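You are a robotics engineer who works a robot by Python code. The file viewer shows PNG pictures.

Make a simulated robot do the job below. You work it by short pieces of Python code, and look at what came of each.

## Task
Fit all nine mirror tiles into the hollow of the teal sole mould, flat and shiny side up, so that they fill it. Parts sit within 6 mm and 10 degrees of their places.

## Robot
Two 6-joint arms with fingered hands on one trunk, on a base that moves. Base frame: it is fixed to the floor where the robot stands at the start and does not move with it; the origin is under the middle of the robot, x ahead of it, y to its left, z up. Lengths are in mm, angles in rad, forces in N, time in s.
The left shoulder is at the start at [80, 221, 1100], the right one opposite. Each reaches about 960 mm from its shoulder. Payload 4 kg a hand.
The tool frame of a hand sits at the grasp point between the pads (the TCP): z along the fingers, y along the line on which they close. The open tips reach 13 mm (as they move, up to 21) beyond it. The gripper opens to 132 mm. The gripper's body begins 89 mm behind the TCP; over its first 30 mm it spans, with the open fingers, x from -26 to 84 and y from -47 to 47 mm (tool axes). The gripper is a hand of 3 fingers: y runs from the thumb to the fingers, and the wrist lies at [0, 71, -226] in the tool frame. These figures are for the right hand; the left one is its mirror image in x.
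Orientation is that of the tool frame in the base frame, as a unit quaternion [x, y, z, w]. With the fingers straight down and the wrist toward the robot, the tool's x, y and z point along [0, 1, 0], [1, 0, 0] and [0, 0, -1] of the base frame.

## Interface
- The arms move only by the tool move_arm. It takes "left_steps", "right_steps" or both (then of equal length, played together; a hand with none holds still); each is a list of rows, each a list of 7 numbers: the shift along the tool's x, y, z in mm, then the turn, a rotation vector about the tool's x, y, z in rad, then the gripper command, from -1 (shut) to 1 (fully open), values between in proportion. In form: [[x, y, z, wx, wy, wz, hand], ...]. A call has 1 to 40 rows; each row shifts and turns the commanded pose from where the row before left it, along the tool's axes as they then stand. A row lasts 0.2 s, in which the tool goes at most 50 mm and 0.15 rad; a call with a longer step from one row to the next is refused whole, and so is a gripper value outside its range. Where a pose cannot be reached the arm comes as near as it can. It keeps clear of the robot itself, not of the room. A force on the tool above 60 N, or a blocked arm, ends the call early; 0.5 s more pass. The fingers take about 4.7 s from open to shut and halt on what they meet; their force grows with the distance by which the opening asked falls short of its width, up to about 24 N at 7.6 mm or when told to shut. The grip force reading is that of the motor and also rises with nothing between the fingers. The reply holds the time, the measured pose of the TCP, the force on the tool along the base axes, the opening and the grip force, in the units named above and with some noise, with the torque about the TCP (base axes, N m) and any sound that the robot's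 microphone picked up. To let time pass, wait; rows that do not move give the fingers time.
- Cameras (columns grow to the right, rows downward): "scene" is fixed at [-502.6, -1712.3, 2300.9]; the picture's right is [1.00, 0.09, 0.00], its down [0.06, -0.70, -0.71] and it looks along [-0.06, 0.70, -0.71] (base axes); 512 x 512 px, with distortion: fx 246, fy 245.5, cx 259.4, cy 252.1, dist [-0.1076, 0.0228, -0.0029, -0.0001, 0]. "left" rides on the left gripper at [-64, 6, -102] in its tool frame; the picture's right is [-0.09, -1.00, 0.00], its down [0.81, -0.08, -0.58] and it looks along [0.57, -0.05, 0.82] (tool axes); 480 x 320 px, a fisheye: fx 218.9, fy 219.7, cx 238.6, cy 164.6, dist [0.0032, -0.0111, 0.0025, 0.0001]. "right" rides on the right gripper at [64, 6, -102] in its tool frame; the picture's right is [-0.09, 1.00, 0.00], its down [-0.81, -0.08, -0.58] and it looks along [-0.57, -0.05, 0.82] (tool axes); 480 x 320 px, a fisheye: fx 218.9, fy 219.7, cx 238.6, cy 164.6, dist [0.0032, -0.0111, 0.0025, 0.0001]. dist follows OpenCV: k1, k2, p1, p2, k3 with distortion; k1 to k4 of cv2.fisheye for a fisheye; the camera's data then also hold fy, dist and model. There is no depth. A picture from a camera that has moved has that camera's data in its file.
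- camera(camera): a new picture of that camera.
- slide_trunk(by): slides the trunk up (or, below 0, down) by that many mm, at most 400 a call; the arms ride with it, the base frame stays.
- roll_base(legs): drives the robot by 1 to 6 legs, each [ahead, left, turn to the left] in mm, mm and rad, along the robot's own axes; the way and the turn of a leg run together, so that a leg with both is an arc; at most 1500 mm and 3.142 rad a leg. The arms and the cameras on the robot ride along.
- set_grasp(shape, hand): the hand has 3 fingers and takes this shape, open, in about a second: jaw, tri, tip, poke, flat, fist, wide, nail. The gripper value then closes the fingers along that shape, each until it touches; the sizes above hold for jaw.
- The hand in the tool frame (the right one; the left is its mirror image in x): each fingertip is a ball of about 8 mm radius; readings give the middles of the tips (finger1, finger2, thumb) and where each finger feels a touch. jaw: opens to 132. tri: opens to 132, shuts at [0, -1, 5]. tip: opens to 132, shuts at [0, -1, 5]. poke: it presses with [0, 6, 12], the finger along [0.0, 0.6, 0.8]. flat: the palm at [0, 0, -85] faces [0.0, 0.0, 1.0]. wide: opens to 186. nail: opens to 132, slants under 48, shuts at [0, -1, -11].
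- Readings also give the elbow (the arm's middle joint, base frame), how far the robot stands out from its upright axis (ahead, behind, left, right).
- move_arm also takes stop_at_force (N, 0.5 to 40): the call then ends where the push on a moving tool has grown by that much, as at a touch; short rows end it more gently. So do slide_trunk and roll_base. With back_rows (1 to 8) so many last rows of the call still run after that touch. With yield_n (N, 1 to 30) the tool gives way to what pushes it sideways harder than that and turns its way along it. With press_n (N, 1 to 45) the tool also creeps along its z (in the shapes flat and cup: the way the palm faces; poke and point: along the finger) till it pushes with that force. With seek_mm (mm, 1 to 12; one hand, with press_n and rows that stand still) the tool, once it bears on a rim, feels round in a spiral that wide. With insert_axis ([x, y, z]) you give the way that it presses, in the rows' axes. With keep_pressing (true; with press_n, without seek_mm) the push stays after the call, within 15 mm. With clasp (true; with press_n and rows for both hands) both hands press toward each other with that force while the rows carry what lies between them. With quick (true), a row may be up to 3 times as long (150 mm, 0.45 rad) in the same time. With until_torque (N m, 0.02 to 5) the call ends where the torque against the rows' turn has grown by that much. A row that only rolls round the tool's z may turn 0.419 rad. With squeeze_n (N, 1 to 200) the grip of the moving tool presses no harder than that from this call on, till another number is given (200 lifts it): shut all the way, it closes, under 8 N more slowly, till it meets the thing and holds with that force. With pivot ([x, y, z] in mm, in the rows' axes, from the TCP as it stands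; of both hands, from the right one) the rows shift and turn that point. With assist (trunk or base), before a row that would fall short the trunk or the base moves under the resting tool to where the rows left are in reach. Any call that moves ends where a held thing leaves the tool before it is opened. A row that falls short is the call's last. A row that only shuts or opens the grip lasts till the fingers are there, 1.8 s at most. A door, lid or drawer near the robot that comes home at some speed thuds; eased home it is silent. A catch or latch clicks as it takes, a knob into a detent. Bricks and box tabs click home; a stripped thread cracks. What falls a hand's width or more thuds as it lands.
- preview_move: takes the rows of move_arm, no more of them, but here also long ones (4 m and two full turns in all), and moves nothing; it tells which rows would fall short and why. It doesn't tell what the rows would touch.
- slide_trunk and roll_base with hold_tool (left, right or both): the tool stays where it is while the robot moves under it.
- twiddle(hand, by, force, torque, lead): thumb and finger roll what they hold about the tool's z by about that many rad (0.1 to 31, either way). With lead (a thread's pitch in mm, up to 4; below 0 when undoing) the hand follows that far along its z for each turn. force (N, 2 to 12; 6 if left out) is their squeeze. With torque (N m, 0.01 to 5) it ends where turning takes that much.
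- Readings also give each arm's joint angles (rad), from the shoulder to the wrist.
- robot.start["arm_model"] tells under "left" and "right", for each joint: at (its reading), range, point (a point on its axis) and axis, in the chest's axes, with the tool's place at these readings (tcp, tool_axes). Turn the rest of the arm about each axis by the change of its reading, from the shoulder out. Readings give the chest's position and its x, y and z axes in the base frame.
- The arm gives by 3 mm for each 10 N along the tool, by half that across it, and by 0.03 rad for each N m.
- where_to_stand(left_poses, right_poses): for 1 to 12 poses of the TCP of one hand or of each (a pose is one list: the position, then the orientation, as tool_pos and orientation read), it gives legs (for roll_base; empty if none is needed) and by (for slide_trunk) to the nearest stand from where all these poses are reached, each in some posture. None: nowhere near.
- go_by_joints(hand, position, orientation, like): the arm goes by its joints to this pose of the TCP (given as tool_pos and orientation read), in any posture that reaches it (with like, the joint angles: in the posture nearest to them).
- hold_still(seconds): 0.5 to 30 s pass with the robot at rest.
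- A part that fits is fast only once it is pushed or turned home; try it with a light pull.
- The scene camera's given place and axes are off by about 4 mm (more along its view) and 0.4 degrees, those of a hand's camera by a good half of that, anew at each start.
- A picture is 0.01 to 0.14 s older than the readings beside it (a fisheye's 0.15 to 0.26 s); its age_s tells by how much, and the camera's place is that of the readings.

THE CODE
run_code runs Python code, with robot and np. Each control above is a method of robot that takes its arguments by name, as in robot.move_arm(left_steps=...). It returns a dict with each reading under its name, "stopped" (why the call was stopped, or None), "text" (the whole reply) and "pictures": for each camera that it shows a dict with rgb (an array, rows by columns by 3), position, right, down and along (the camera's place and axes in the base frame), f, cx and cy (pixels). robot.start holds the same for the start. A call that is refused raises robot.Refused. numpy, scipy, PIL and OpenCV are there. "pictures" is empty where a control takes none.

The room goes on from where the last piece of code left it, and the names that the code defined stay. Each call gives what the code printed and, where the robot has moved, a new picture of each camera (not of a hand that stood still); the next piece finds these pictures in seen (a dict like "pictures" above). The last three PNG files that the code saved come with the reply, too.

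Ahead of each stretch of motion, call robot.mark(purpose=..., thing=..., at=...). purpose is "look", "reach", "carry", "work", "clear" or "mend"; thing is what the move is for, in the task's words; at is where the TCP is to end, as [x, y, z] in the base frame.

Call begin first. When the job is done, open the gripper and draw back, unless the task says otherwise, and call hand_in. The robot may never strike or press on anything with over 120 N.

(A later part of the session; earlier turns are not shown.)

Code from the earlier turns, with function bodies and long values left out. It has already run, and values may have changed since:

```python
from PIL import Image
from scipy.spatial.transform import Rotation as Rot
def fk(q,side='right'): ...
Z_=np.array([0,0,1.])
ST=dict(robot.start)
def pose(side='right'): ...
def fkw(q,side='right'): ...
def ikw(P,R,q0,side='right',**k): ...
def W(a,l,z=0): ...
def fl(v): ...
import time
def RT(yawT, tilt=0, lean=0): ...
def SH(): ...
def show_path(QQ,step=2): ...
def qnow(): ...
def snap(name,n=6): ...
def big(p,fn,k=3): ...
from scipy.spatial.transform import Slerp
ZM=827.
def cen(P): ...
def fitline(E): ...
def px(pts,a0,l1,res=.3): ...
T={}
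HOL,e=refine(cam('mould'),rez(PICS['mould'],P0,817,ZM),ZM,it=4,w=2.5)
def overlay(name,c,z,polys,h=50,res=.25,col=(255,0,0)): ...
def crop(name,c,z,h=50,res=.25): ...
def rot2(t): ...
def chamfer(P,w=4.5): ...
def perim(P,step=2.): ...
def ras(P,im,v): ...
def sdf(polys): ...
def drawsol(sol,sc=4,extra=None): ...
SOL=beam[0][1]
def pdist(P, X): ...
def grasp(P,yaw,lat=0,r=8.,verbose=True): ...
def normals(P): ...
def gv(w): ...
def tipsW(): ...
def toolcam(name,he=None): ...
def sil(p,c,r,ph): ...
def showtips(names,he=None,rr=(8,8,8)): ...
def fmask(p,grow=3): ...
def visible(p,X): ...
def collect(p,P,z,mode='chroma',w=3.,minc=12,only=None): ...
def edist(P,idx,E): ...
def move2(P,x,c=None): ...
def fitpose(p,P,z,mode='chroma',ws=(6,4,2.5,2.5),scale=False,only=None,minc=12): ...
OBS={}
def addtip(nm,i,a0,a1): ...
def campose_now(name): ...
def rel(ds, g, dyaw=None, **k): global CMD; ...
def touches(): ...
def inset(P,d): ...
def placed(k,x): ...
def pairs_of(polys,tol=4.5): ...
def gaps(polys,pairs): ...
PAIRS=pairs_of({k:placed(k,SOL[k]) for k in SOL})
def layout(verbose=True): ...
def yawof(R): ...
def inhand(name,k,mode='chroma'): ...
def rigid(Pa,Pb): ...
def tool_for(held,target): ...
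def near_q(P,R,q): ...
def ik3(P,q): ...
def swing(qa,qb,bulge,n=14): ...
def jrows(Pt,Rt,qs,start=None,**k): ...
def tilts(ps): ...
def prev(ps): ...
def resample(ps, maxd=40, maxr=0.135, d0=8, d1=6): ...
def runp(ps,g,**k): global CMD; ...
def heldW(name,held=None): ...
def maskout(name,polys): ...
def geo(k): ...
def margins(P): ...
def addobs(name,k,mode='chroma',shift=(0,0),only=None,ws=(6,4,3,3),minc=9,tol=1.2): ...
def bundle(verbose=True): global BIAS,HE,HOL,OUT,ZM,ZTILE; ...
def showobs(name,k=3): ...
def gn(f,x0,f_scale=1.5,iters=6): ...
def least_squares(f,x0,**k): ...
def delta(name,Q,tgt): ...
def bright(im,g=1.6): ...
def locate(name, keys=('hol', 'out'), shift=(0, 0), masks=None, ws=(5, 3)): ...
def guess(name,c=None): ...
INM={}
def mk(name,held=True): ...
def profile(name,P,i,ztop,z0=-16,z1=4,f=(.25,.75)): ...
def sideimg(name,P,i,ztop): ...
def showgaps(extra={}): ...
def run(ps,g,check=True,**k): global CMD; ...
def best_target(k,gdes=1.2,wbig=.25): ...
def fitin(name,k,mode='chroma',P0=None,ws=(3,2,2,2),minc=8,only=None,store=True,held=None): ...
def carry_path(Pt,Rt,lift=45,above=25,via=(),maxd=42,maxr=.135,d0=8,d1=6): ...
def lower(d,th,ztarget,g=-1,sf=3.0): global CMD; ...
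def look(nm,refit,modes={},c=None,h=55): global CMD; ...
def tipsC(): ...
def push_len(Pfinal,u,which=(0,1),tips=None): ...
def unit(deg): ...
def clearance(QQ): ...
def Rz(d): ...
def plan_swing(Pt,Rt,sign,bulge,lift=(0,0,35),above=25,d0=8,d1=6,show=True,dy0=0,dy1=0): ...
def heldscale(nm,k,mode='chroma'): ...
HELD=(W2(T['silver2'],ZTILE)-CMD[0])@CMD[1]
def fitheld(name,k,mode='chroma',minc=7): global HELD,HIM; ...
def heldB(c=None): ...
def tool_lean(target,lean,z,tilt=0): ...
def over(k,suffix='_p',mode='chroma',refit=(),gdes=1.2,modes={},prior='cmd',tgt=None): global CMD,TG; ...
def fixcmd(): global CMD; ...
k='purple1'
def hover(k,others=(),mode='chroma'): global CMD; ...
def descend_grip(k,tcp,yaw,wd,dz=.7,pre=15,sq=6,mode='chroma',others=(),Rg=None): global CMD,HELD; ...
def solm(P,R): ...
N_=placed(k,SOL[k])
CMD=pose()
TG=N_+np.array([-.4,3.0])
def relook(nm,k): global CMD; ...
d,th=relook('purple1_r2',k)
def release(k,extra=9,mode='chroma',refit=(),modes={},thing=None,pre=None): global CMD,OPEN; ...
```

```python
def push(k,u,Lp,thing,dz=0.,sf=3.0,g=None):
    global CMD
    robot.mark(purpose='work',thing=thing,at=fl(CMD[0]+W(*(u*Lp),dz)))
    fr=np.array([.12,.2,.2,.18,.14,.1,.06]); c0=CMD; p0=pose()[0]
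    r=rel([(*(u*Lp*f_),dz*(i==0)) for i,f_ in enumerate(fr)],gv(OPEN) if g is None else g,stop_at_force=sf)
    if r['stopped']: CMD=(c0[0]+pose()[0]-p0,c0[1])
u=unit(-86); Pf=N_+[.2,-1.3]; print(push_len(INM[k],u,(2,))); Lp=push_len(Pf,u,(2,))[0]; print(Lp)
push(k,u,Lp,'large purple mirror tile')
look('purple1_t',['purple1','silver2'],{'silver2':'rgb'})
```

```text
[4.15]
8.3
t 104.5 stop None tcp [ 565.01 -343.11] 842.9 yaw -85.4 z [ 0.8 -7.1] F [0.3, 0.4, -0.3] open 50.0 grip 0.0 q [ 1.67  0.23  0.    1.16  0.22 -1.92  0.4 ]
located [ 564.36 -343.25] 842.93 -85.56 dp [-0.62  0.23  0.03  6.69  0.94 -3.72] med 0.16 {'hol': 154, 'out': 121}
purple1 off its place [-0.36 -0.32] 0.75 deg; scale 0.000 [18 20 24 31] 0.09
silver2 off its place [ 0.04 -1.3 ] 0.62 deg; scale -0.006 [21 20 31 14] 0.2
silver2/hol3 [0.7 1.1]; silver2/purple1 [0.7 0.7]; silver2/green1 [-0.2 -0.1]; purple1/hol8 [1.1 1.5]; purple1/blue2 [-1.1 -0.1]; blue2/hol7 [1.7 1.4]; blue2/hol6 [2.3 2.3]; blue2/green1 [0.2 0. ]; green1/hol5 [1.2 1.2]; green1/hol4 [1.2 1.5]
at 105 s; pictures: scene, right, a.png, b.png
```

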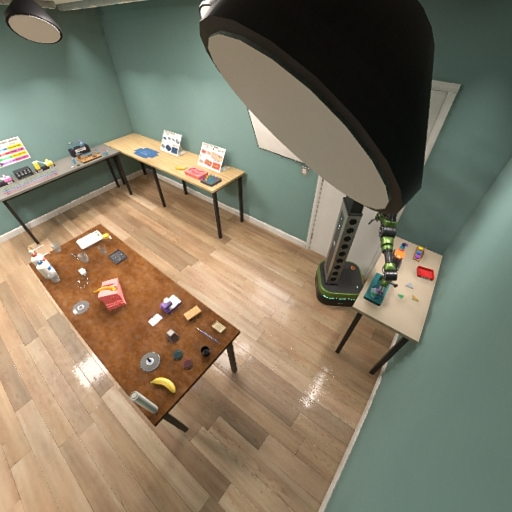

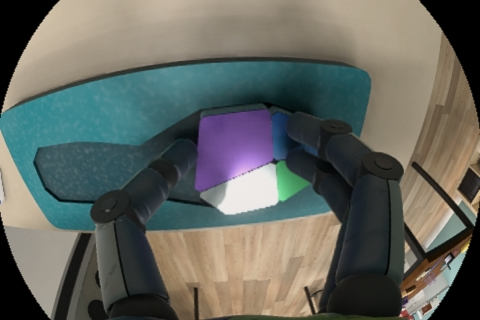

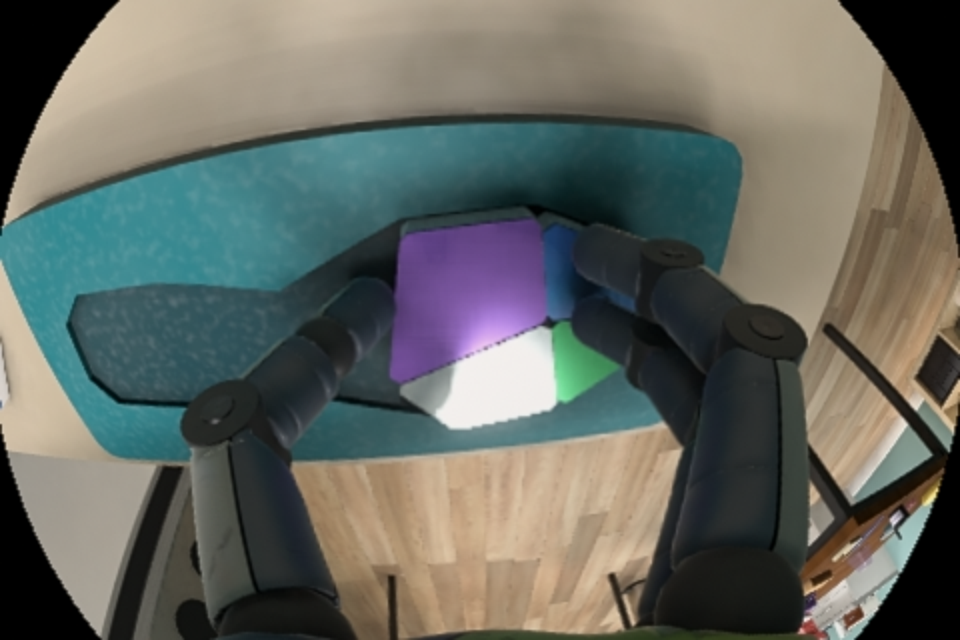

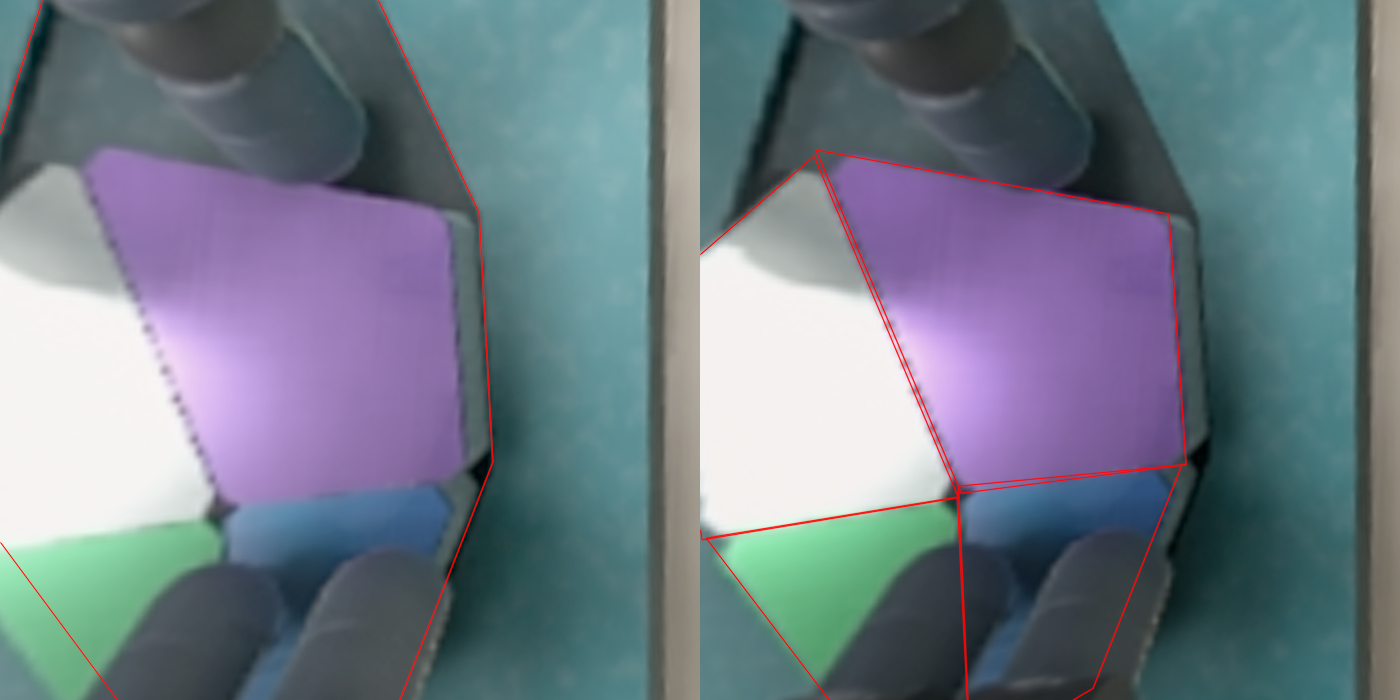

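```python
fitin('purple1_t','blue2',P0=INM['blue2']+[.2,-1],store=False); INM['blue2']=move2(INM['blue2'],np.array([.2,-.9,.8]))
def chamfer(P,w=4.5):
    out=[]
    for i in range(len(P)):
        u=P[i-1]-P[i];v=P[(i+1)%len(P)]-P[i];u/=np.linalg.norm(u);v/=np.linalg.norm(v);an=np.arccos(u@v)
        if an<np.radians(110): d=(w if an<1.4 else 3.5)/2/np.sin(an/2); out+=[P[i]+u*d,P[i]+v*d]
        else: out.append(P[i])
    return np.array(out)
def plan_turn(Pt,Rt,bulge=(0,0,15),lift=(0,0,30),above=20,d0=8,d1=6,show=True,dlean=0):
    qa=ik3(CMD[0]+W(*lift),ikw(CMD[0]+W(*lift),CMD[1],qnow())[0]); qc=solm(Pt,Rt); assert qc is not None; qb=ik3(Pt+[0,0,above],ikw(Pt+[0,0,above],Rt,qc)[0])
    for q in(qa,qb): q[5]=max(q[5],-1.98)
    qa=ik3(CMD[0]+W(*lift)+fkw(qnow())[0]-CMD[0],qa); qb=ik3(Pt+[0,0,above],qb)
    qs=swing(qa,qb,bulge); out=[]
    for t,q in zip(np.linspace(0,1,len(qs)),qs):
        # keep the hand as near upright as the wrist allows
        P,R,_=fkw(q); w=np.sin(np.pi*t)**.7 if 0<t<1 else 0; q2=q.copy()
        for it in range(3):
            cand=np.arange(-1.95,-.4,.01); zz=[fk(np.r_[q2[:5],c,q2[6]])[1][2,2] for c in cand]; q2[5]=q[5]+(cand[int(np.argmin(zz))]-q[5])*w; q2=ik3(P,q2)
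        out.append(q2)
    ps0,QQ=jrows(Pt,Rt,out+[qc],maxd=5,maxr=.02); ps=resample(ps0,43,.143,d0,d1)
    if show: show_path(QQ,16)
    print('tilt',max(tilts(ps)),len(ps),prev(ps),clearance(QQ[::3]))
    return ps
k='green2'; print(normals(T[k])); yaw=normals(T[k])[1]
for lat in (-2,0,1,2,4): tcp,wd,balls,_=grasp(T[k],yaw,lat)
tcp,wd,balls,_=grasp(T[k],yaw,1)
fixcmd(); ps=plan_turn(W(*tcp,845),RT(yaw),lift=(0,2,30))
```

```text
blue2 off its place [0.29 0.63] 0.88 deg; scale 0.009 [ 3 16  1] 0.1
[ -19.58  109.81 -124.07]
tcp [ 720.19 -255.19] yaw 109.8 width 31.7 finger diff 0.0 angles [-0. -0. -5.] to corner [12.3  9.1  0. ]
tcp [ 718.3  -255.87] yaw 109.8 width 31.7 finger diff 0.0 angles [-0. -0.  2.] to corner [10.3 11.1  1. ]
tcp [ 717.36 -256.21] yaw 109.8 width 31.7 finger diff 0.0 angles [-0. -0.  2.] to corner [ 9.3 12.1  2. ]
tcp [ 716.41 -256.52] yaw 109.8 width 31.7 finger diff 0.0 angles [-0. -0.  2.] to corner [ 8.3 13.1  1.5]
tcp [ 714.52 -257.18] yaw 109.8 width 31.6 finger diff 0.0 angles [-0. -0.  5.] to corner [ 6.3 15.1  0. ]
tcp [ 717.36 -256.21] yaw 109.8 width 31.7 finger diff 0.0 angles [-0. -0.  2.] to corner [ 9.3 12.1  2. ]
tcp [ 563. -345.] 844 elb [418. -93.] 1178 wr [ 565. -387.] 1076 [ 1.67  0.23  0.    1.16  0.22 -1.92  0.4 ]
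tcp [ 572. -338.] 876 elb [400. -53.] 1166 wr [ 557. -354.] 1111 [ 1.65  0.1   0.    1.42  0.19 -1.93  0.28]
tcp [ 589. -329.] 880 elb [394. -37.] 1163 wr [ 560. -335.] 1114 [ 1.62  0.06  0.    1.48  0.11 -1.9  -0.02]
tcp [ 606. -319.] 883 elb [399. -42.] 1164 wr [ 574. -335.] 1117 [ 1.59  0.08  0.    1.46  0.02 -1.91 -0.33]
tcp [ 623. -309.] 884 elb [414. -62.] 1169 wr [ 600. -347.] 1116 [ 1.56  0.15  0.    1.38 -0.06 -1.93 -0.62]
tcp [ 639. -300.] 884 elb [439. -90.] 1181 wr [ 634. -365.] 1112 [ 1.52  0.25  0.    1.23 -0.13 -1.95 -0.91]
tcp [ 653. -292.] 883 elb [438. -79.] 1177 wr [ 647. -345.] 1113 [ 1.47  0.22  0.    1.27 -0.2  -1.83 -1.16]
tcp [ 665. -285.] 881 elb [428. -59.] 1171 wr [ 651. -315.] 1115 [ 1.42  0.16  0.    1.36 -0.26 -1.66 -1.36]
tcp [ 676. -279.] 878 elb [418. -41.] 1166 wr [ 654. -286.] 1114 [ 1.37  0.11  0.    1.42 -0.31 -1.48 -1.56]
tcp [ 687. -273.] 875 elb [410. -27.] 1163 wr [ 659. -258.] 1110 [ 1.31  0.07  0.    1.46 -0.36 -1.31 -1.75]
tcp [ 698. -267.] 872 elb [405. -18.] 1162 wr [ 668. -232.] 1104 [ 1.25  0.04  0.    1.47 -0.42 -1.16 -1.94]
tcp [ 709. -261.] 868 elb [405. -13.] 1161 wr [ 681. -208.] 1097 [ 1.18  0.03  0.    1.46 -0.47 -1.03 -2.14]
tcp [ 717. -256.] 846 elb [412. -14.] 1162 wr [ 693. -190.] 1072 [ 1.12  0.05  0.    1.37 -0.53 -0.91 -2.25]
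tcp [ 717. -256.] 845 elb [412. -14.] 1162 wr [ 693. -190.] 1071 [ 1.12  0.05  0.    1.36 -0.53 -0.9  -2.25]
tilt 24 32 every row is in reach {'shoe': 156, 'sign': 426, 'rack': 390, 'tray': 229, 'mould': -6, 'wallA': 173, 'wallL': 512, 'table': 25}
at 105 s; pictures: scene
```

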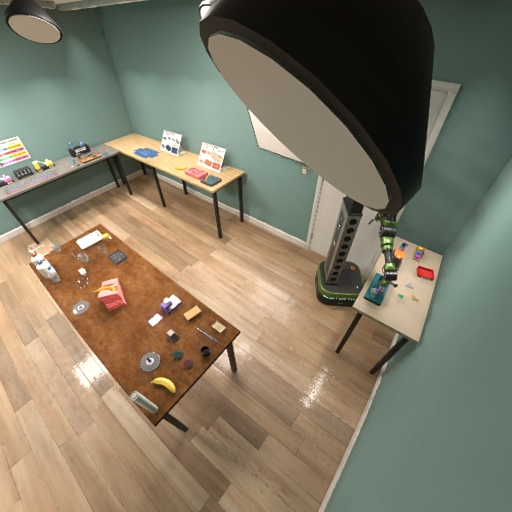

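```python
def plan_turn(Pt,Rt,bulge=(0,0,12),lift=(0,0,30),above=20,d0=8,d1=6,show=False):
    R0_=CMD[1]; y0,y1=yawof(R0_),yawof(Rt); qc=solm(Pt,Rt); assert qc is not None; q=qnow()
    est=np.degrees(-(qc[6]-q[6])-(qc[0]-q[0])); dy=(y1-y0-est+180)%360-180+est
    sl=Slerp([0,1],Rot.from_matrix([RT(y0).T@R0_,RT(y1).T@Rt]))
    Pa,Pb=CMD[0]+W(*lift),Pt+[0,0,above]
    wp=[(CMD[0]+(Pa-CMD[0])*t,R0_) for t in(.5,)]+[(Pa+(Pb-Pa)*t+np.sin(np.pi*t)*W(*bulge),RT(y0+dy*t)@sl(t).as_matrix()) for t in np.linspace(0,1,21)]+[(Pb+(Pt-Pb)*t,Rt) for t in(.5,1)]
    out=[]
    for P,R in wp:
        q,e=ikw(P,R,q,clip=False); q2=q.copy()
        if e>1 or q2[5]<-1.975 or q2[3]<.4:
            # lean the hand outward until the wrist and the reach allow it
            rad=P-SH(); ax=np.cross(rad,Z_); ax/=np.linalg.norm(ax); q0=out[-1] if out else qnow()
            for a in np.arange(.5,40,.5):
                q2,e2=ikw(P,Rot.from_rotvec(ax*np.radians(a)).as_matrix()@R,q0,clip=False,it=25)
                if e2<1 and q2[5]>-1.975 and q2[3]>.4: break
            q=q2.copy()
        out.append(q2)
    ps0,QQ=jrows(Pt,Rt,out,maxd=5,maxr=.02); ps=resample(ps0,43,.145,d0,d1)
    if show: show_path(QQ,16)
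    global CL; CL=clearance(QQ[::3]); print('turn',round(dy),'tilt',max(tilts(ps)),len(ps),prev(ps),CL,QQ.min(0),QQ.max(0))
    return ps
ps=plan_turn(W(*tcp,845),RT(yaw),lift=(0,2,30))
robot.mark(purpose='reach',thing='green triangular mirror tile',at=fl(W(*tcp,816)))
runp(ps,[gv(OPEN)]*3+[gv(wd+15)]*(len(ps)-4)); hover(k)
```

```text
turn 195 tilt 14 30 every row is in reach {'shoe': 156, 'sign': 426, 'rack': 390, 'tray': 229, 'mould': -6, 'wallA': 169, 'wallL': 512, 'table': 25} [ 1.12  0.04  0.    1.16 -0.67 -1.97 -2.29] [ 1.67  0.23  0.    1.44  0.23 -0.9   0.42]
t 111.0 stop None tcp [ 718.04 -255.49] 845.2 yaw 109.7 z [ 0.3 -0. ] F [-0.3, 0.9, -0.4] open 46.6 grip 0.0 q [ 1.13  0.04  0.    1.37 -0.52 -0.9  -2.25]
  dev (array([0.68, 0.71, 0.2 ]), array([-0.05, -4.47, -2.02]))
located [ 718.43 -255.36] 845.35 109.69 dp [ 0.4  -0.1   0.15  0.13 -0.25 -0.12] med 0.05 {'green2': 67}
at 111 s; pictures: scene, right, a.png, b.png
```

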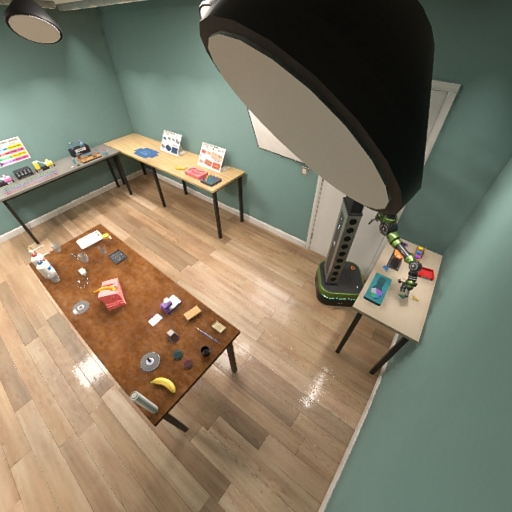

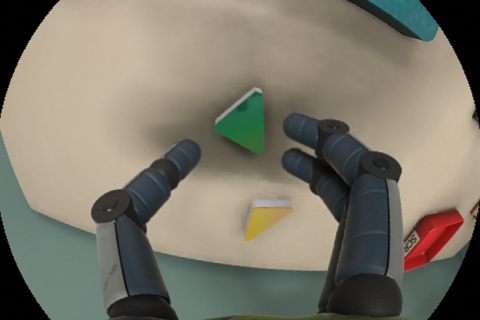

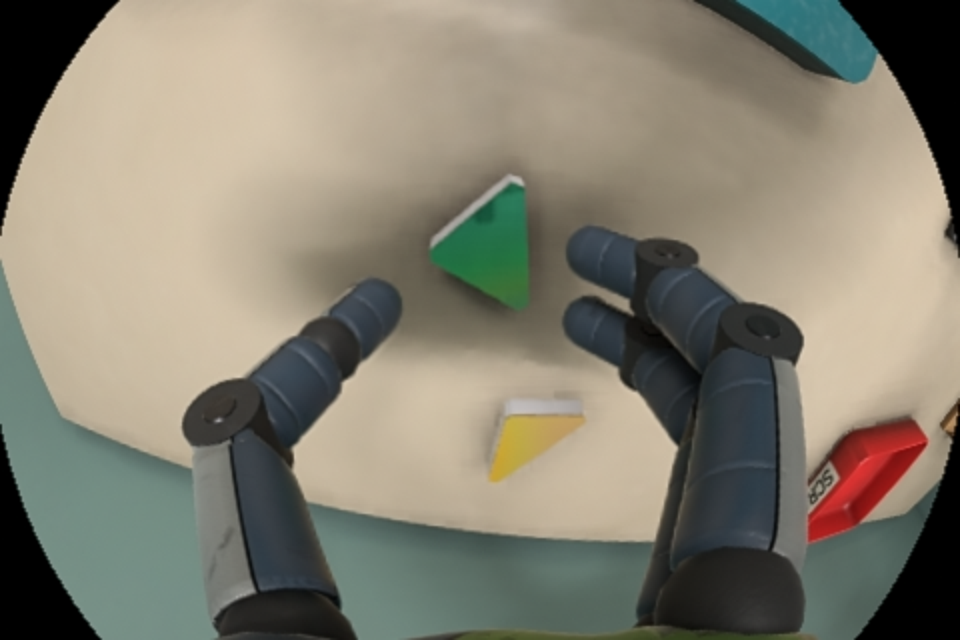

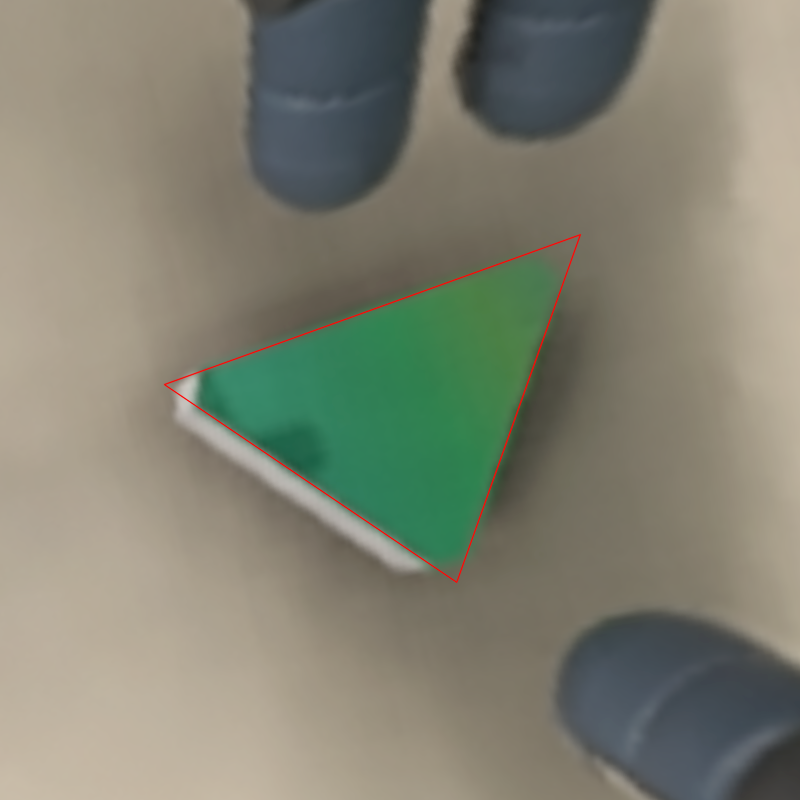

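```python
tcp,wd,balls,_=grasp(T[k],yaw,1.2)
descend_grip(k,tcp,yaw,wd,dz=.5,sq=6)
```

```text
tcp [ 717.18 -256.27] yaw 109.8 width 31.7 finger diff 0.0 angles [-0. -0.  2.] to corner [ 9.1 12.3  2.2]
t 112.5 stop None tcp [ 717.21 -256.61] 818.2 yaw 109.7 z [-0.2  0.1] F [0.6, -0.1, -0.3] open 46.6 grip 0.1 q [ 1.13  0.07  0.    1.25 -0.57 -0.83 -2.19]
located [ 717.81 -256.83] 818.56 109.67 dp [ 0.39 -0.51  0.36  0.14 -0.25 -0.41] med 0.06 {'green2': 67}
last shift [-0.63  0.56 -2.8 ]
t 114.2 stop None tcp [ 716.13 -258.46] 815.4 yaw 109.7 z [-0.2  0.1] F [-0.4, 0.0, 0.5] open 29.2 grip 6.3 q [ 1.13  0.07  0.    1.24 -0.57 -0.82 -2.19]
{'right_touch': [[12.2, 17.4, 4.5], [-11.0, 16.8, 4.8], [-0.4, -16.4, 4.7]]} [[12.8, 22.5, 4.8], [-12.1, 23.0, 4.9], [0.0, -22.7, 4.1]] [0.0, -0.02, 0.03]
held shift [ 1.   -0.93 -0.36] [21 15 20] 0.1 scale 0.007
tool z of top 3.306954124169223
at 114 s; pictures: scene, right, a.png, b.png
```

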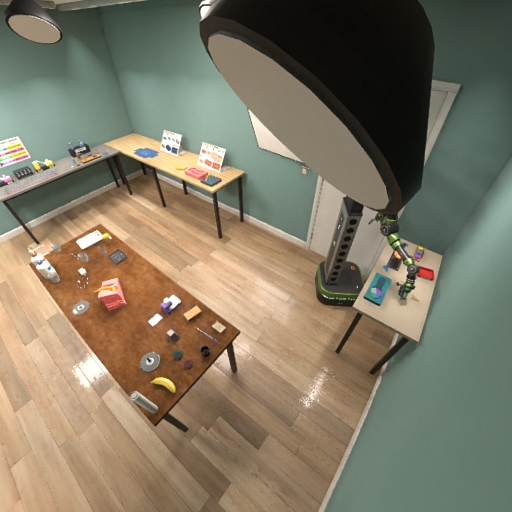

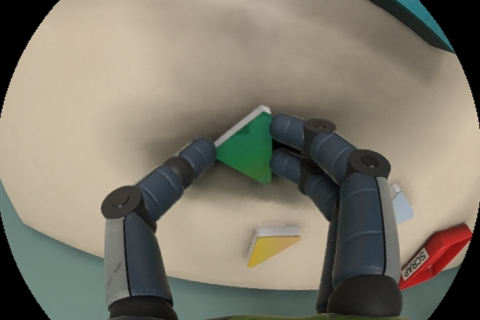

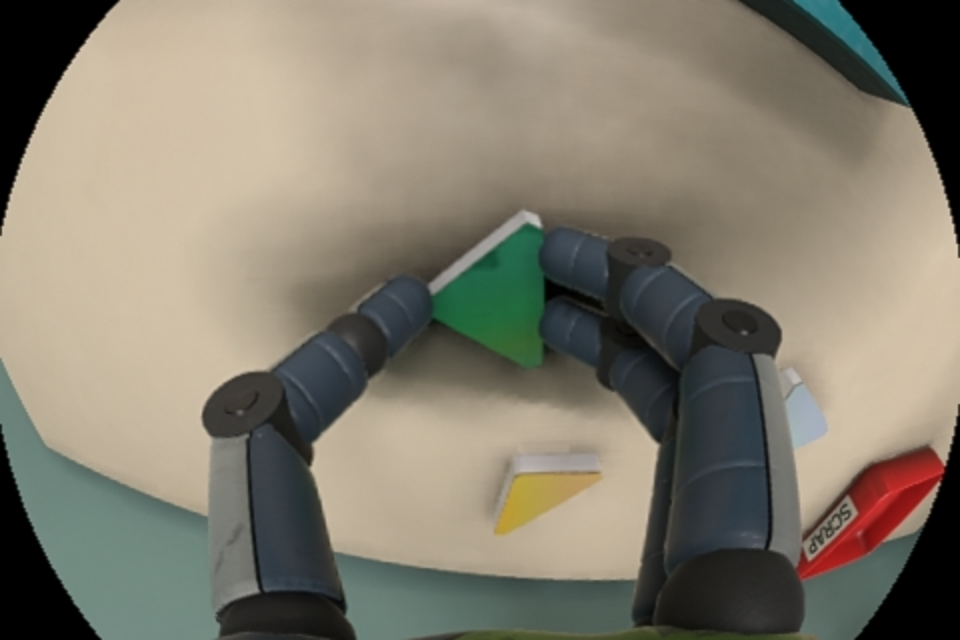

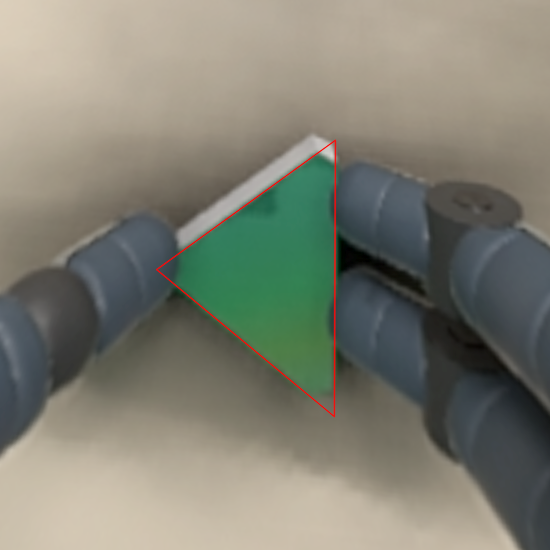

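```python
HELD[:,2]=2.9; fitheld(k+'_g',k)
TG=best_target(k,2.0); Pt,Rt=tool_lean(TG,-9,853)
fixcmd(); ps=plan_turn(Pt,Rt,lift=(0,0,40),above=18)
robot.mark(purpose='carry',thing='green triangular mirror tile',at=fl(Pt-[0,0,10]))
runp(ps,-1); touches()
d,th=over(k,refit=['silver2'],modes={'silver2':'rgb'},prior='read',tgt=TG)
```

```text
held shift [ 0.05  0.26 -0.09] [21 15 20] 0.09 scale 0.002
target offset [-1.61  1.1   0.3 ] gaps [('hol', array([2. , 2.1])), ('purple1', array([2.2, 2. ]))]
turn -210 tilt 14 32 every row is in reach {'shoe': 145, 'sign': 418, 'rack': 381, 'tray': 224, 'mould': 3, 'wallA': 168, 'wallL': 512, 'table': 1} [ 1.12  0.03  0.    1.24 -0.67 -1.97 -2.27] [ 1.64  0.16  0.    1.5   0.35 -0.82  0.73]
t 120.8 stop None tcp [ 558.66 -297.99] 853.5 yaw -100.0 z [-1.4 -8.8] F [0.0, 0.6, 0.4] open 29.8 grip 6.0 q [ 1.64  0.05  0.    1.41  0.34 -1.89  0.7 ]
  dev (array([-1.41, -1.74,  0.5 ]), array([ 0.98, -2.2 ,  4.75]))
{'right_touch': [[12.4, 17.1, 5.8], [-11.0, 17.2, 5.1], [0.2, -16.2, 3.7]]} [[12.8, 22.5, 4.8], [-12.1, 23.0, 4.9], [0.0, -22.7, 4.1]] [0.05, 0.0, 0.01]
located [ 558.56 -296.15] 856.4 -100.01 dp [ 0.89  1.6   2.9   7.    2.   -1.61] med 0.19 {'hol': 129, 'out': 127}
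held shift [-0.27 -0.03  0.28] [21 16 20] 0.1 scale -0.008
silver2 off its place [-12.83   3.38] -43.68 deg; scale -0.578 [0 0 6] 0.35
shift [ 1.56 -0.45] turn -0.47
bottom over rim [16.3 21.8 21.6]
green2/hol9 [2.9 3.6]; green2/purple1 [2.2 2.4]; silver2/hol3 [  3.3 -19.9]; silver2/purple1 [31.5 -2.7]; silver2/green1 [23.6 -0.3]; purple1/hol8 [1.1 1.5]; purple1/blue2 [-0.   0.6]; blue2/hol7 [1.  1.2]; blue2/hol6 [1.1 1.3]; blue2/green1 [0.2 0.5]; green1/hol5 [1.2 1.2]; green1/hol4 [1.2 1.5]
at 121 s; pictures: scene, right, a.png, b.png
```

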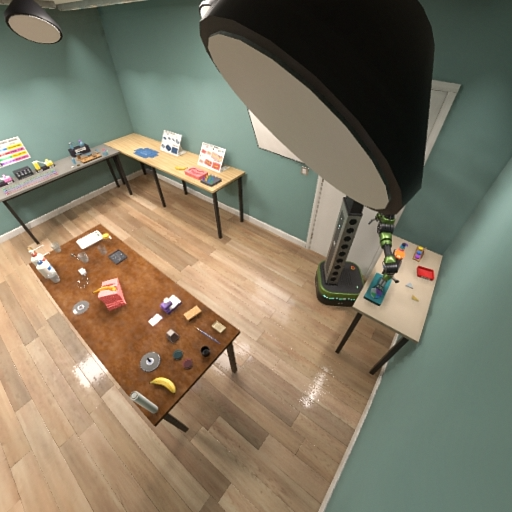

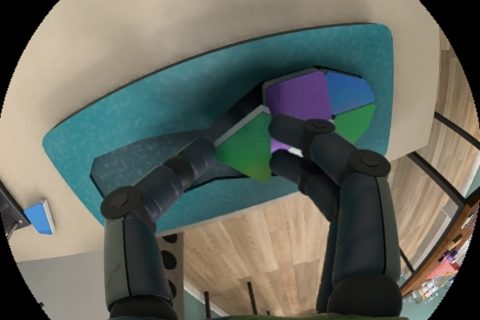

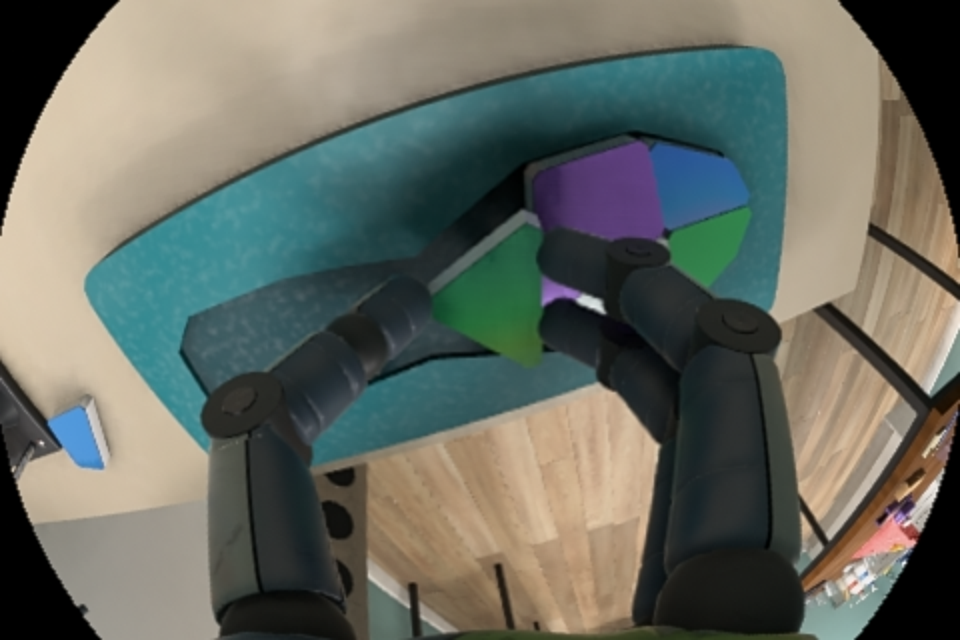

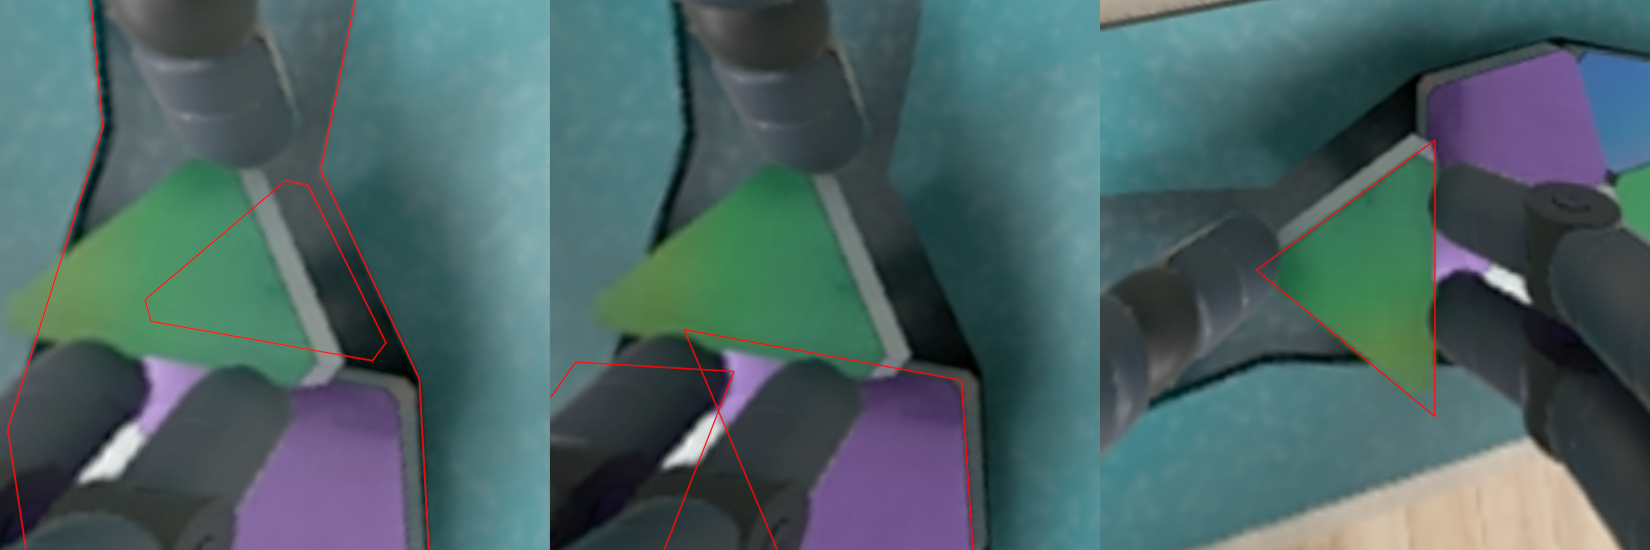

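```python
t0=time.time()
for n_ in ('green1_q','green1_s','silver2_q','purple1_q','purple1_r','purple1_r2','purple1_s'):
    for kk in('hol','out'): OBS.pop((n_,kk),None)
bundle(); layout(False); print(time.time()-t0)
ZC=campose_now('blue2_d')[0][2]; ZRIM=campose_now('blue2_s')[0][2]; print(ZC,ZRIM)
fitin('purple1_t','silver2','rgb',P0=placed('silver2',SOL['silver2'])); fitin('purple1_t','purple1')
CMD=campose_now('green2_p'); Q,zt=fitheld('green2_p',k)
for m in('purple1','blue2','green1'): fitin('green2_p',m,held=(Q,zt),store=m!='purple1')
TG=best_target(k,2.0); d,th=delta('green2_p',heldB()[0],TG)
lower(d,th,843.6); d,th=relook('green2_q',k)
```

```text
HE [ 0.54 -1.53  0.05 -0.55 -3.94 -1.52] Z [812.18 823.68   7.77   8.61  -0.01   0.03  -0.46] sd [0.28 0.29 0.45 0.87 0.92 1.59 0.47 0.19 0.28 0.31 0.05 0.1  0.11]
near blue2 0.11/-0.19; near blue1 0.11/-0.00; near green1 0.11/-0.10; near yellow 0.06/-0.12; near green2 0.10/-0.05; far purple1 0.12/-0.00; far silver2 0.14/0.13; mould hol 0.20/0.01; mould blue1 0.14/0.01; mould green2 0.07/-0.04; mould blue2 0.24/-0.06; blue2_h blue2 0.07/0.01; blue2_h green1 0.11/-0.04; blue2_h green2 0.20/0.08; blue2_d blue2 0.05/0.04; blue2_d green1 0.17/0.04; blue2_d yellow 0.22/0.26; mould out 0.21/-0.03; blue2_s hol 0.19/0.01; blue2_s out 0.24/0.03; green1_h green1 0.06/0.03; green1_h yellow 0.05/0.00; green1_p hol 0.13/-0.06; green1_p out 0.25/0.10; green1_t hol 0.14/-0.02; green1_t out 0.28/0.02; silver2_h silver2 0.09/-0.04; silver2_h purple1 0.10/0.03; silver2_g purple1 0.33/0.01; silver2_p hol 0.22/0.02; silver2_p out 0.16/-0.06; silver2_s hol 0.20/0.05; silver2_s out 0.12/-0.07; purple1_h purple1 0.07/-0.01; purple1_d purple1 0.07/-0.01; purple1_p hol 0.13/-0.01; purple1_p out 0.18/0.02; purple1_t hol 0.15/-0.02; purple1_t out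 0.10/0.01; green2_h green2 0.08/0.00; green2_d green2 0.05/0.00; green2_p hol 0.20/0.02; green2_p out 0.20/-0.01; 
blue2_d [-0.16  0.47] [-0.86  0.23 -0.68  0.26]
blue2_h [-0.63 -1.39] [ 0.44 -0.21  1.61 -1.59]
blue2_s [ 0.47 -0.65] [ 0.34 -1.47  2.15  2.79]
far [0.09 0.46] [-0.53  0.81  0.22  1.25]
green1_h [0.47 0.22] [-1.31 -0.28  0.3   0.26]
green1_p [0.52 0.27] [-0.8   1.16 -0.01  0.64]
green1_t [0.11 0.23] [-2.28 -0.28  0.32  1.23]
green2_d [ 0.75 -0.32] [ 0.16 -0.01 -0.01 -0.23]
green2_h [0.47 0.05] [ 0.02  0.01 -0.12  0.06]
green2_p [0.17 1.45] [2.74 2.44 1.97 0.18]
mould [-1.   -0.76] [ 0.01  1.19  0.12 -0.35]
near [-0.73  1.07] [ 0.22  0.32 -0.83 -2.18]
purple1_d [-0.2   0.04] [ 0.72  0.54 -0.06  0.15]
purple1_h [-0.48 -0.56] [0.25 0.46 0.27 0.15]
purple1_p [-1.  -0.4] [ 0.02  0.86  0.04 -2.2 ]
purple1_t [-0.22 -0.47] [ 0.    2.87 -0.06 -2.2 ]
silver2_g [0.16 0.63] [ 0.74 -1.01 -1.41 -0.22]
silver2_h [ 0.43 -0.64] [-0.04 -2.55  0.69 -1.54]
silver2_p [ 0.26 -0.43] [0.91 1.94 0.49 0.37]
silver2_s [-0.14  0.65] [0.22 1.04 0.76 1.24]
gaps [1.05 0.79] rms 0.22596361540410148
2.5574371814727783
814.7362036592575 837.8368329602731
silver2 off its place [-0.02 -1.09] 0.75 deg; scale -0.006 [21 20 31 14] 0.2
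purple1 off its place [-0.46  0.08] 0.99 deg; scale -0.001 [17 20 25 31] 0.1
held shift [-0.22 -0.14 -0.06] [21 17 20] 0.1 scale -0.008
purple1 off its place [-0.61 -0.44] 0.46 deg; scale -0.011 [17 20  6  3] 0.08
blue2 off its place [-0.26  0.56] 0.2 deg; scale -0.000 [18 15 21  9] 0.09
green1 off its place [ 0.53 -0.32] 0.47 deg; scale 0.005 [ 9 20  0  3] 0.0
target offset [-1.9   1.52  0.51] gaps [('hol', array([2. , 2.2])), ('purple1', array([2.3, 2. ]))]
shift [ 1.45 -0.34] turn -0.25
t 122.7 stop stopped in row 7 (right hand): the force on the tool changed by as much as was asked; the commanded pose now lies on the row's line, as far along as the tool got tcp [ 560.82 -298.05] 842.4 yaw -100.4 z [-1.6 -8.8] F [-0.5, -0.1, 0.4] open 30.1 grip 6.3 q [ 1.64  0.07  0.    1.36  0.34 -1.85  0.7 ]
located [ 561.13 -297.83] 842.43 -100.39 dp [ 0.38  0.01  0.03  0.84  1.39 -0.55] med 0.18 {'hol': 145, 'out': 129}
shift [-0.86  0.98] turn 0.2
bottom over rim [2.2 7.8 7.8]
[('hol', array([1.6, 2. ])), ('purple1', array([1.7, 1.2]))]
at 123 s; pictures: scene, right, a.png, b.png
```

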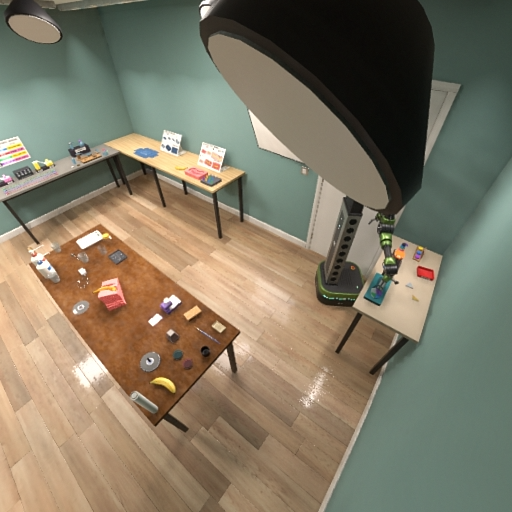

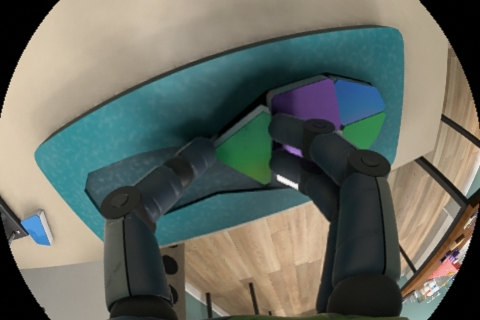

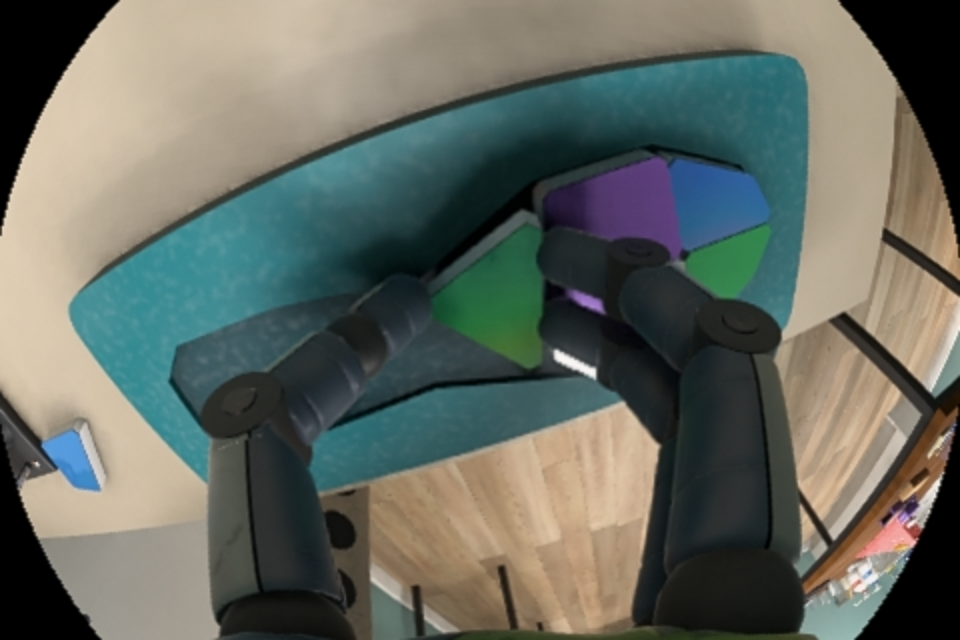

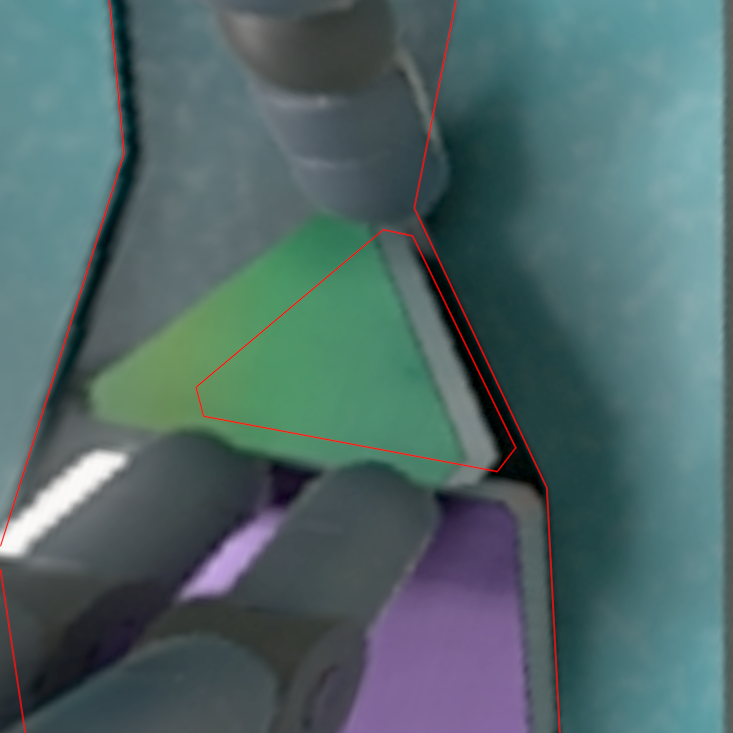

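```python
release(k,extra=10,refit=[],thing='green triangular mirror tile',pre=(-.1,.7,.4)); print(tipsC())
```

```text
t 124.2 stop None tcp [ 560.64 -297.57] 842.2 yaw -100.4 z [-1.6 -8.7] F [-0.4, -0.5, 0.7] open 39.5 grip 0.1 q [ 1.64  0.07  0.    1.36  0.34 -1.85  0.7 ]
located [ 561.2  -297.64] 842.16 -100.4 dp [ 0.44 -0.36 -0.04  0.59  0.48 -0.59] med 0.16 {'hol': 124, 'out': 129}
green2 off its place [-0.96  1.33] 0.53 deg; scale 0.010 [21 26 20] 0.11
green2/hol9 [1.2 1.5]; green2/purple1 [2.3 2. ]; silver2/hol3 [0.7 1.1]; silver2/purple1 [0.7 0.6]; silver2/green1 [0.2 0.2]; purple1/hol8 [1.1 1.6]; purple1/blue2 [0.1 0.8]; blue2/hol7 [1.3 1.6]; blue2/hol6 [1.6 1.8]; blue2/green1 [-0.  0.]; green1/hol5 [1.1 1.1]; green1/hol4 [1.  1.4]
[[ 567.11 -326.91  840.91]
 [ 544.24 -323.57  841.97]
 [ 566.05 -270.67  833.54]]
at 124 s; pictures: scene, right, a.png, b.png
```

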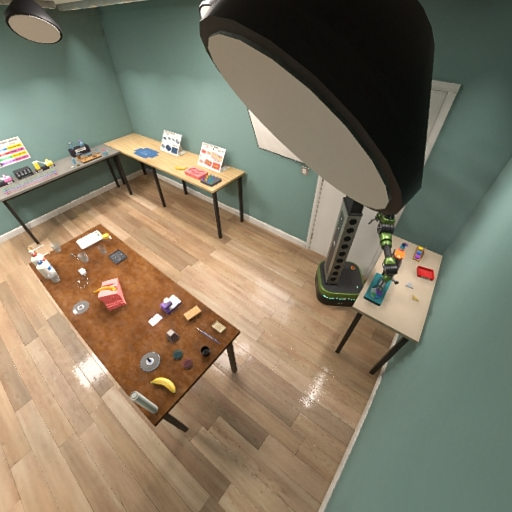

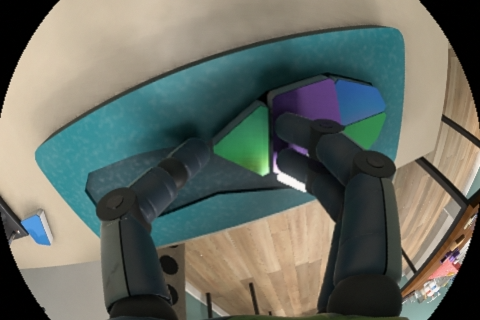

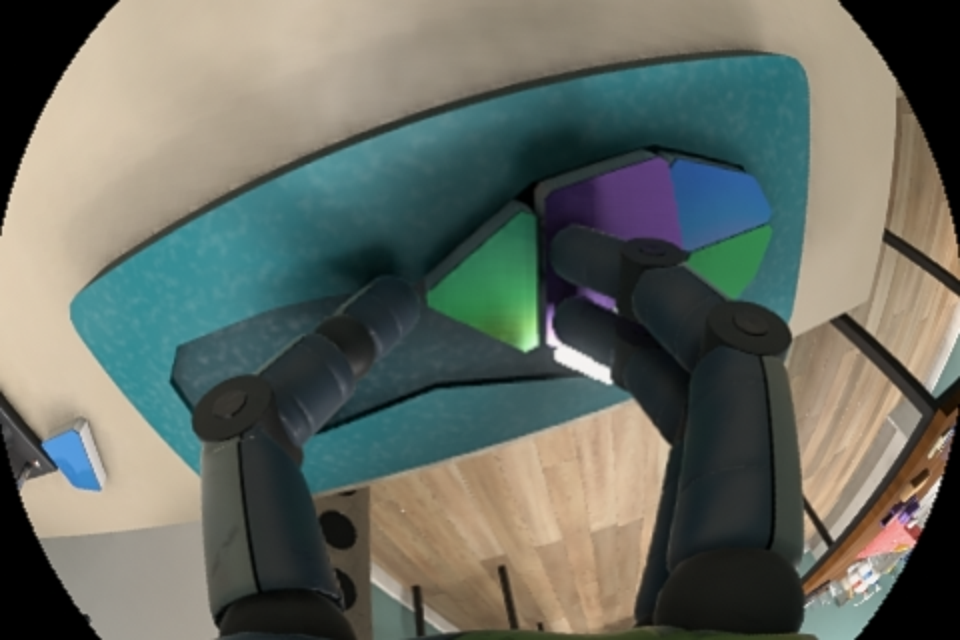

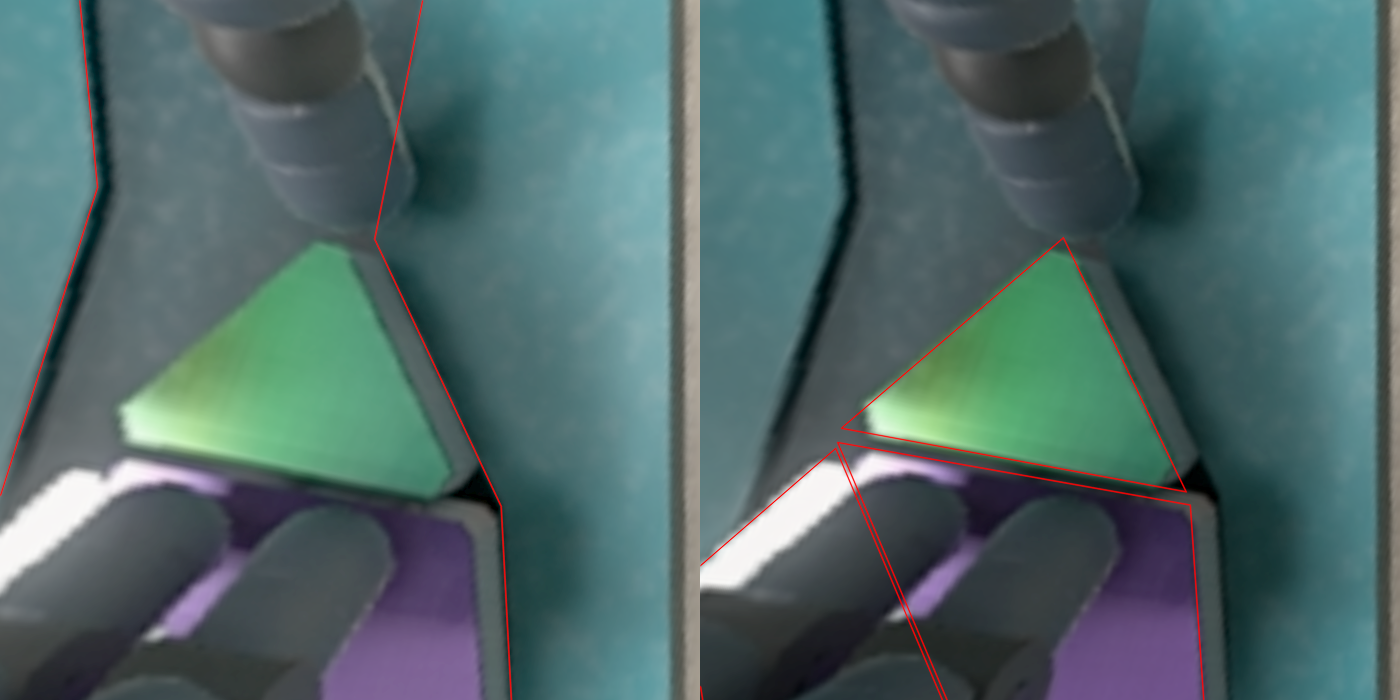

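```python
def push_path(pts,thing,sf=3.0,dz=0.,n=8):
    global CMD
    pts=np.vstack([[0,0],pts]); c=np.r_[0,np.cumsum(np.linalg.norm(np.diff(pts,axis=0),axis=1))]
    w=np.array([.7,1.2,1.3,1.2,1,.8,.6,.35]); s_=np.r_[0,np.cumsum(w)]/w.sum()*c[-1]; Q=np.c_[np.interp(s_,c,pts[:,0]),np.interp(s_,c,pts[:,1])]
    robot.mark(purpose='work',thing=thing,at=fl(CMD[0]+W(*pts[-1],dz))); c0=CMD; p0=pose()[0]
    r=rel([(*dd,dz*(i==0)) for i,dd in enumerate(np.diff(Q,axis=0))],gv(OPEN),stop_at_force=sf)
    if r['stopped']: CMD=(c0[0]+pose()[0]-p0,c0[1])
Pf=placed(k,SOL[k])+[1.0,-1.5]; tp_=tipsC(); w1=np.array([-7.,-3.]); t2=tp_+[*w1,.8]; u=unit(-62)
print(push_len(INM[k],u,(2,),t2)); Lp=push_len(Pf,u,(2,),t2)[0]; print(Lp)
push_path([w1,w1+u*Lp],'green triangular mirror tile',dz=.8)
look('green2_t',['green2'])
```

```text
[0.35]
3.7
t 126.2 stop None tcp [ 555.88 -304.1 ] 845.5 yaw -100.4 z [-1.6 -8.7] F [0.0, -0.2, -0.1] open 40.1 grip 0.0 q [ 1.66  0.07  0.    1.36  0.34 -1.86  0.68]
located [ 555.24 -302.99] 843.7 -100.38 dp [ 0.05  1.28 -1.8   0.62  0.74 -0.35] med 0.15 {'hol': 129, 'out': 131}
green2 off its place [-1.18 -0.39] -0.19 deg; scale 0.031 [21 26 20] 0.4
green2/hol9 [2.4 2.2]; green2/purple1 [ 0.8 -0.1]; silver2/hol3 [0.7 1.1]; silver2/purple1 [0.7 0.6]; silver2/green1 [0.2 0.2]; purple1/hol8 [1.1 1.6]; purple1/blue2 [0.1 0.8]; blue2/hol7 [1.3 1.6]; blue2/hol6 [1.6 1.8]; blue2/green1 [-0.  0.]; green1/hol5 [1.1 1.1]; green1/hol4 [1.  1.4]
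at 126 s; pictures: scene, right, a.png, b.png
```

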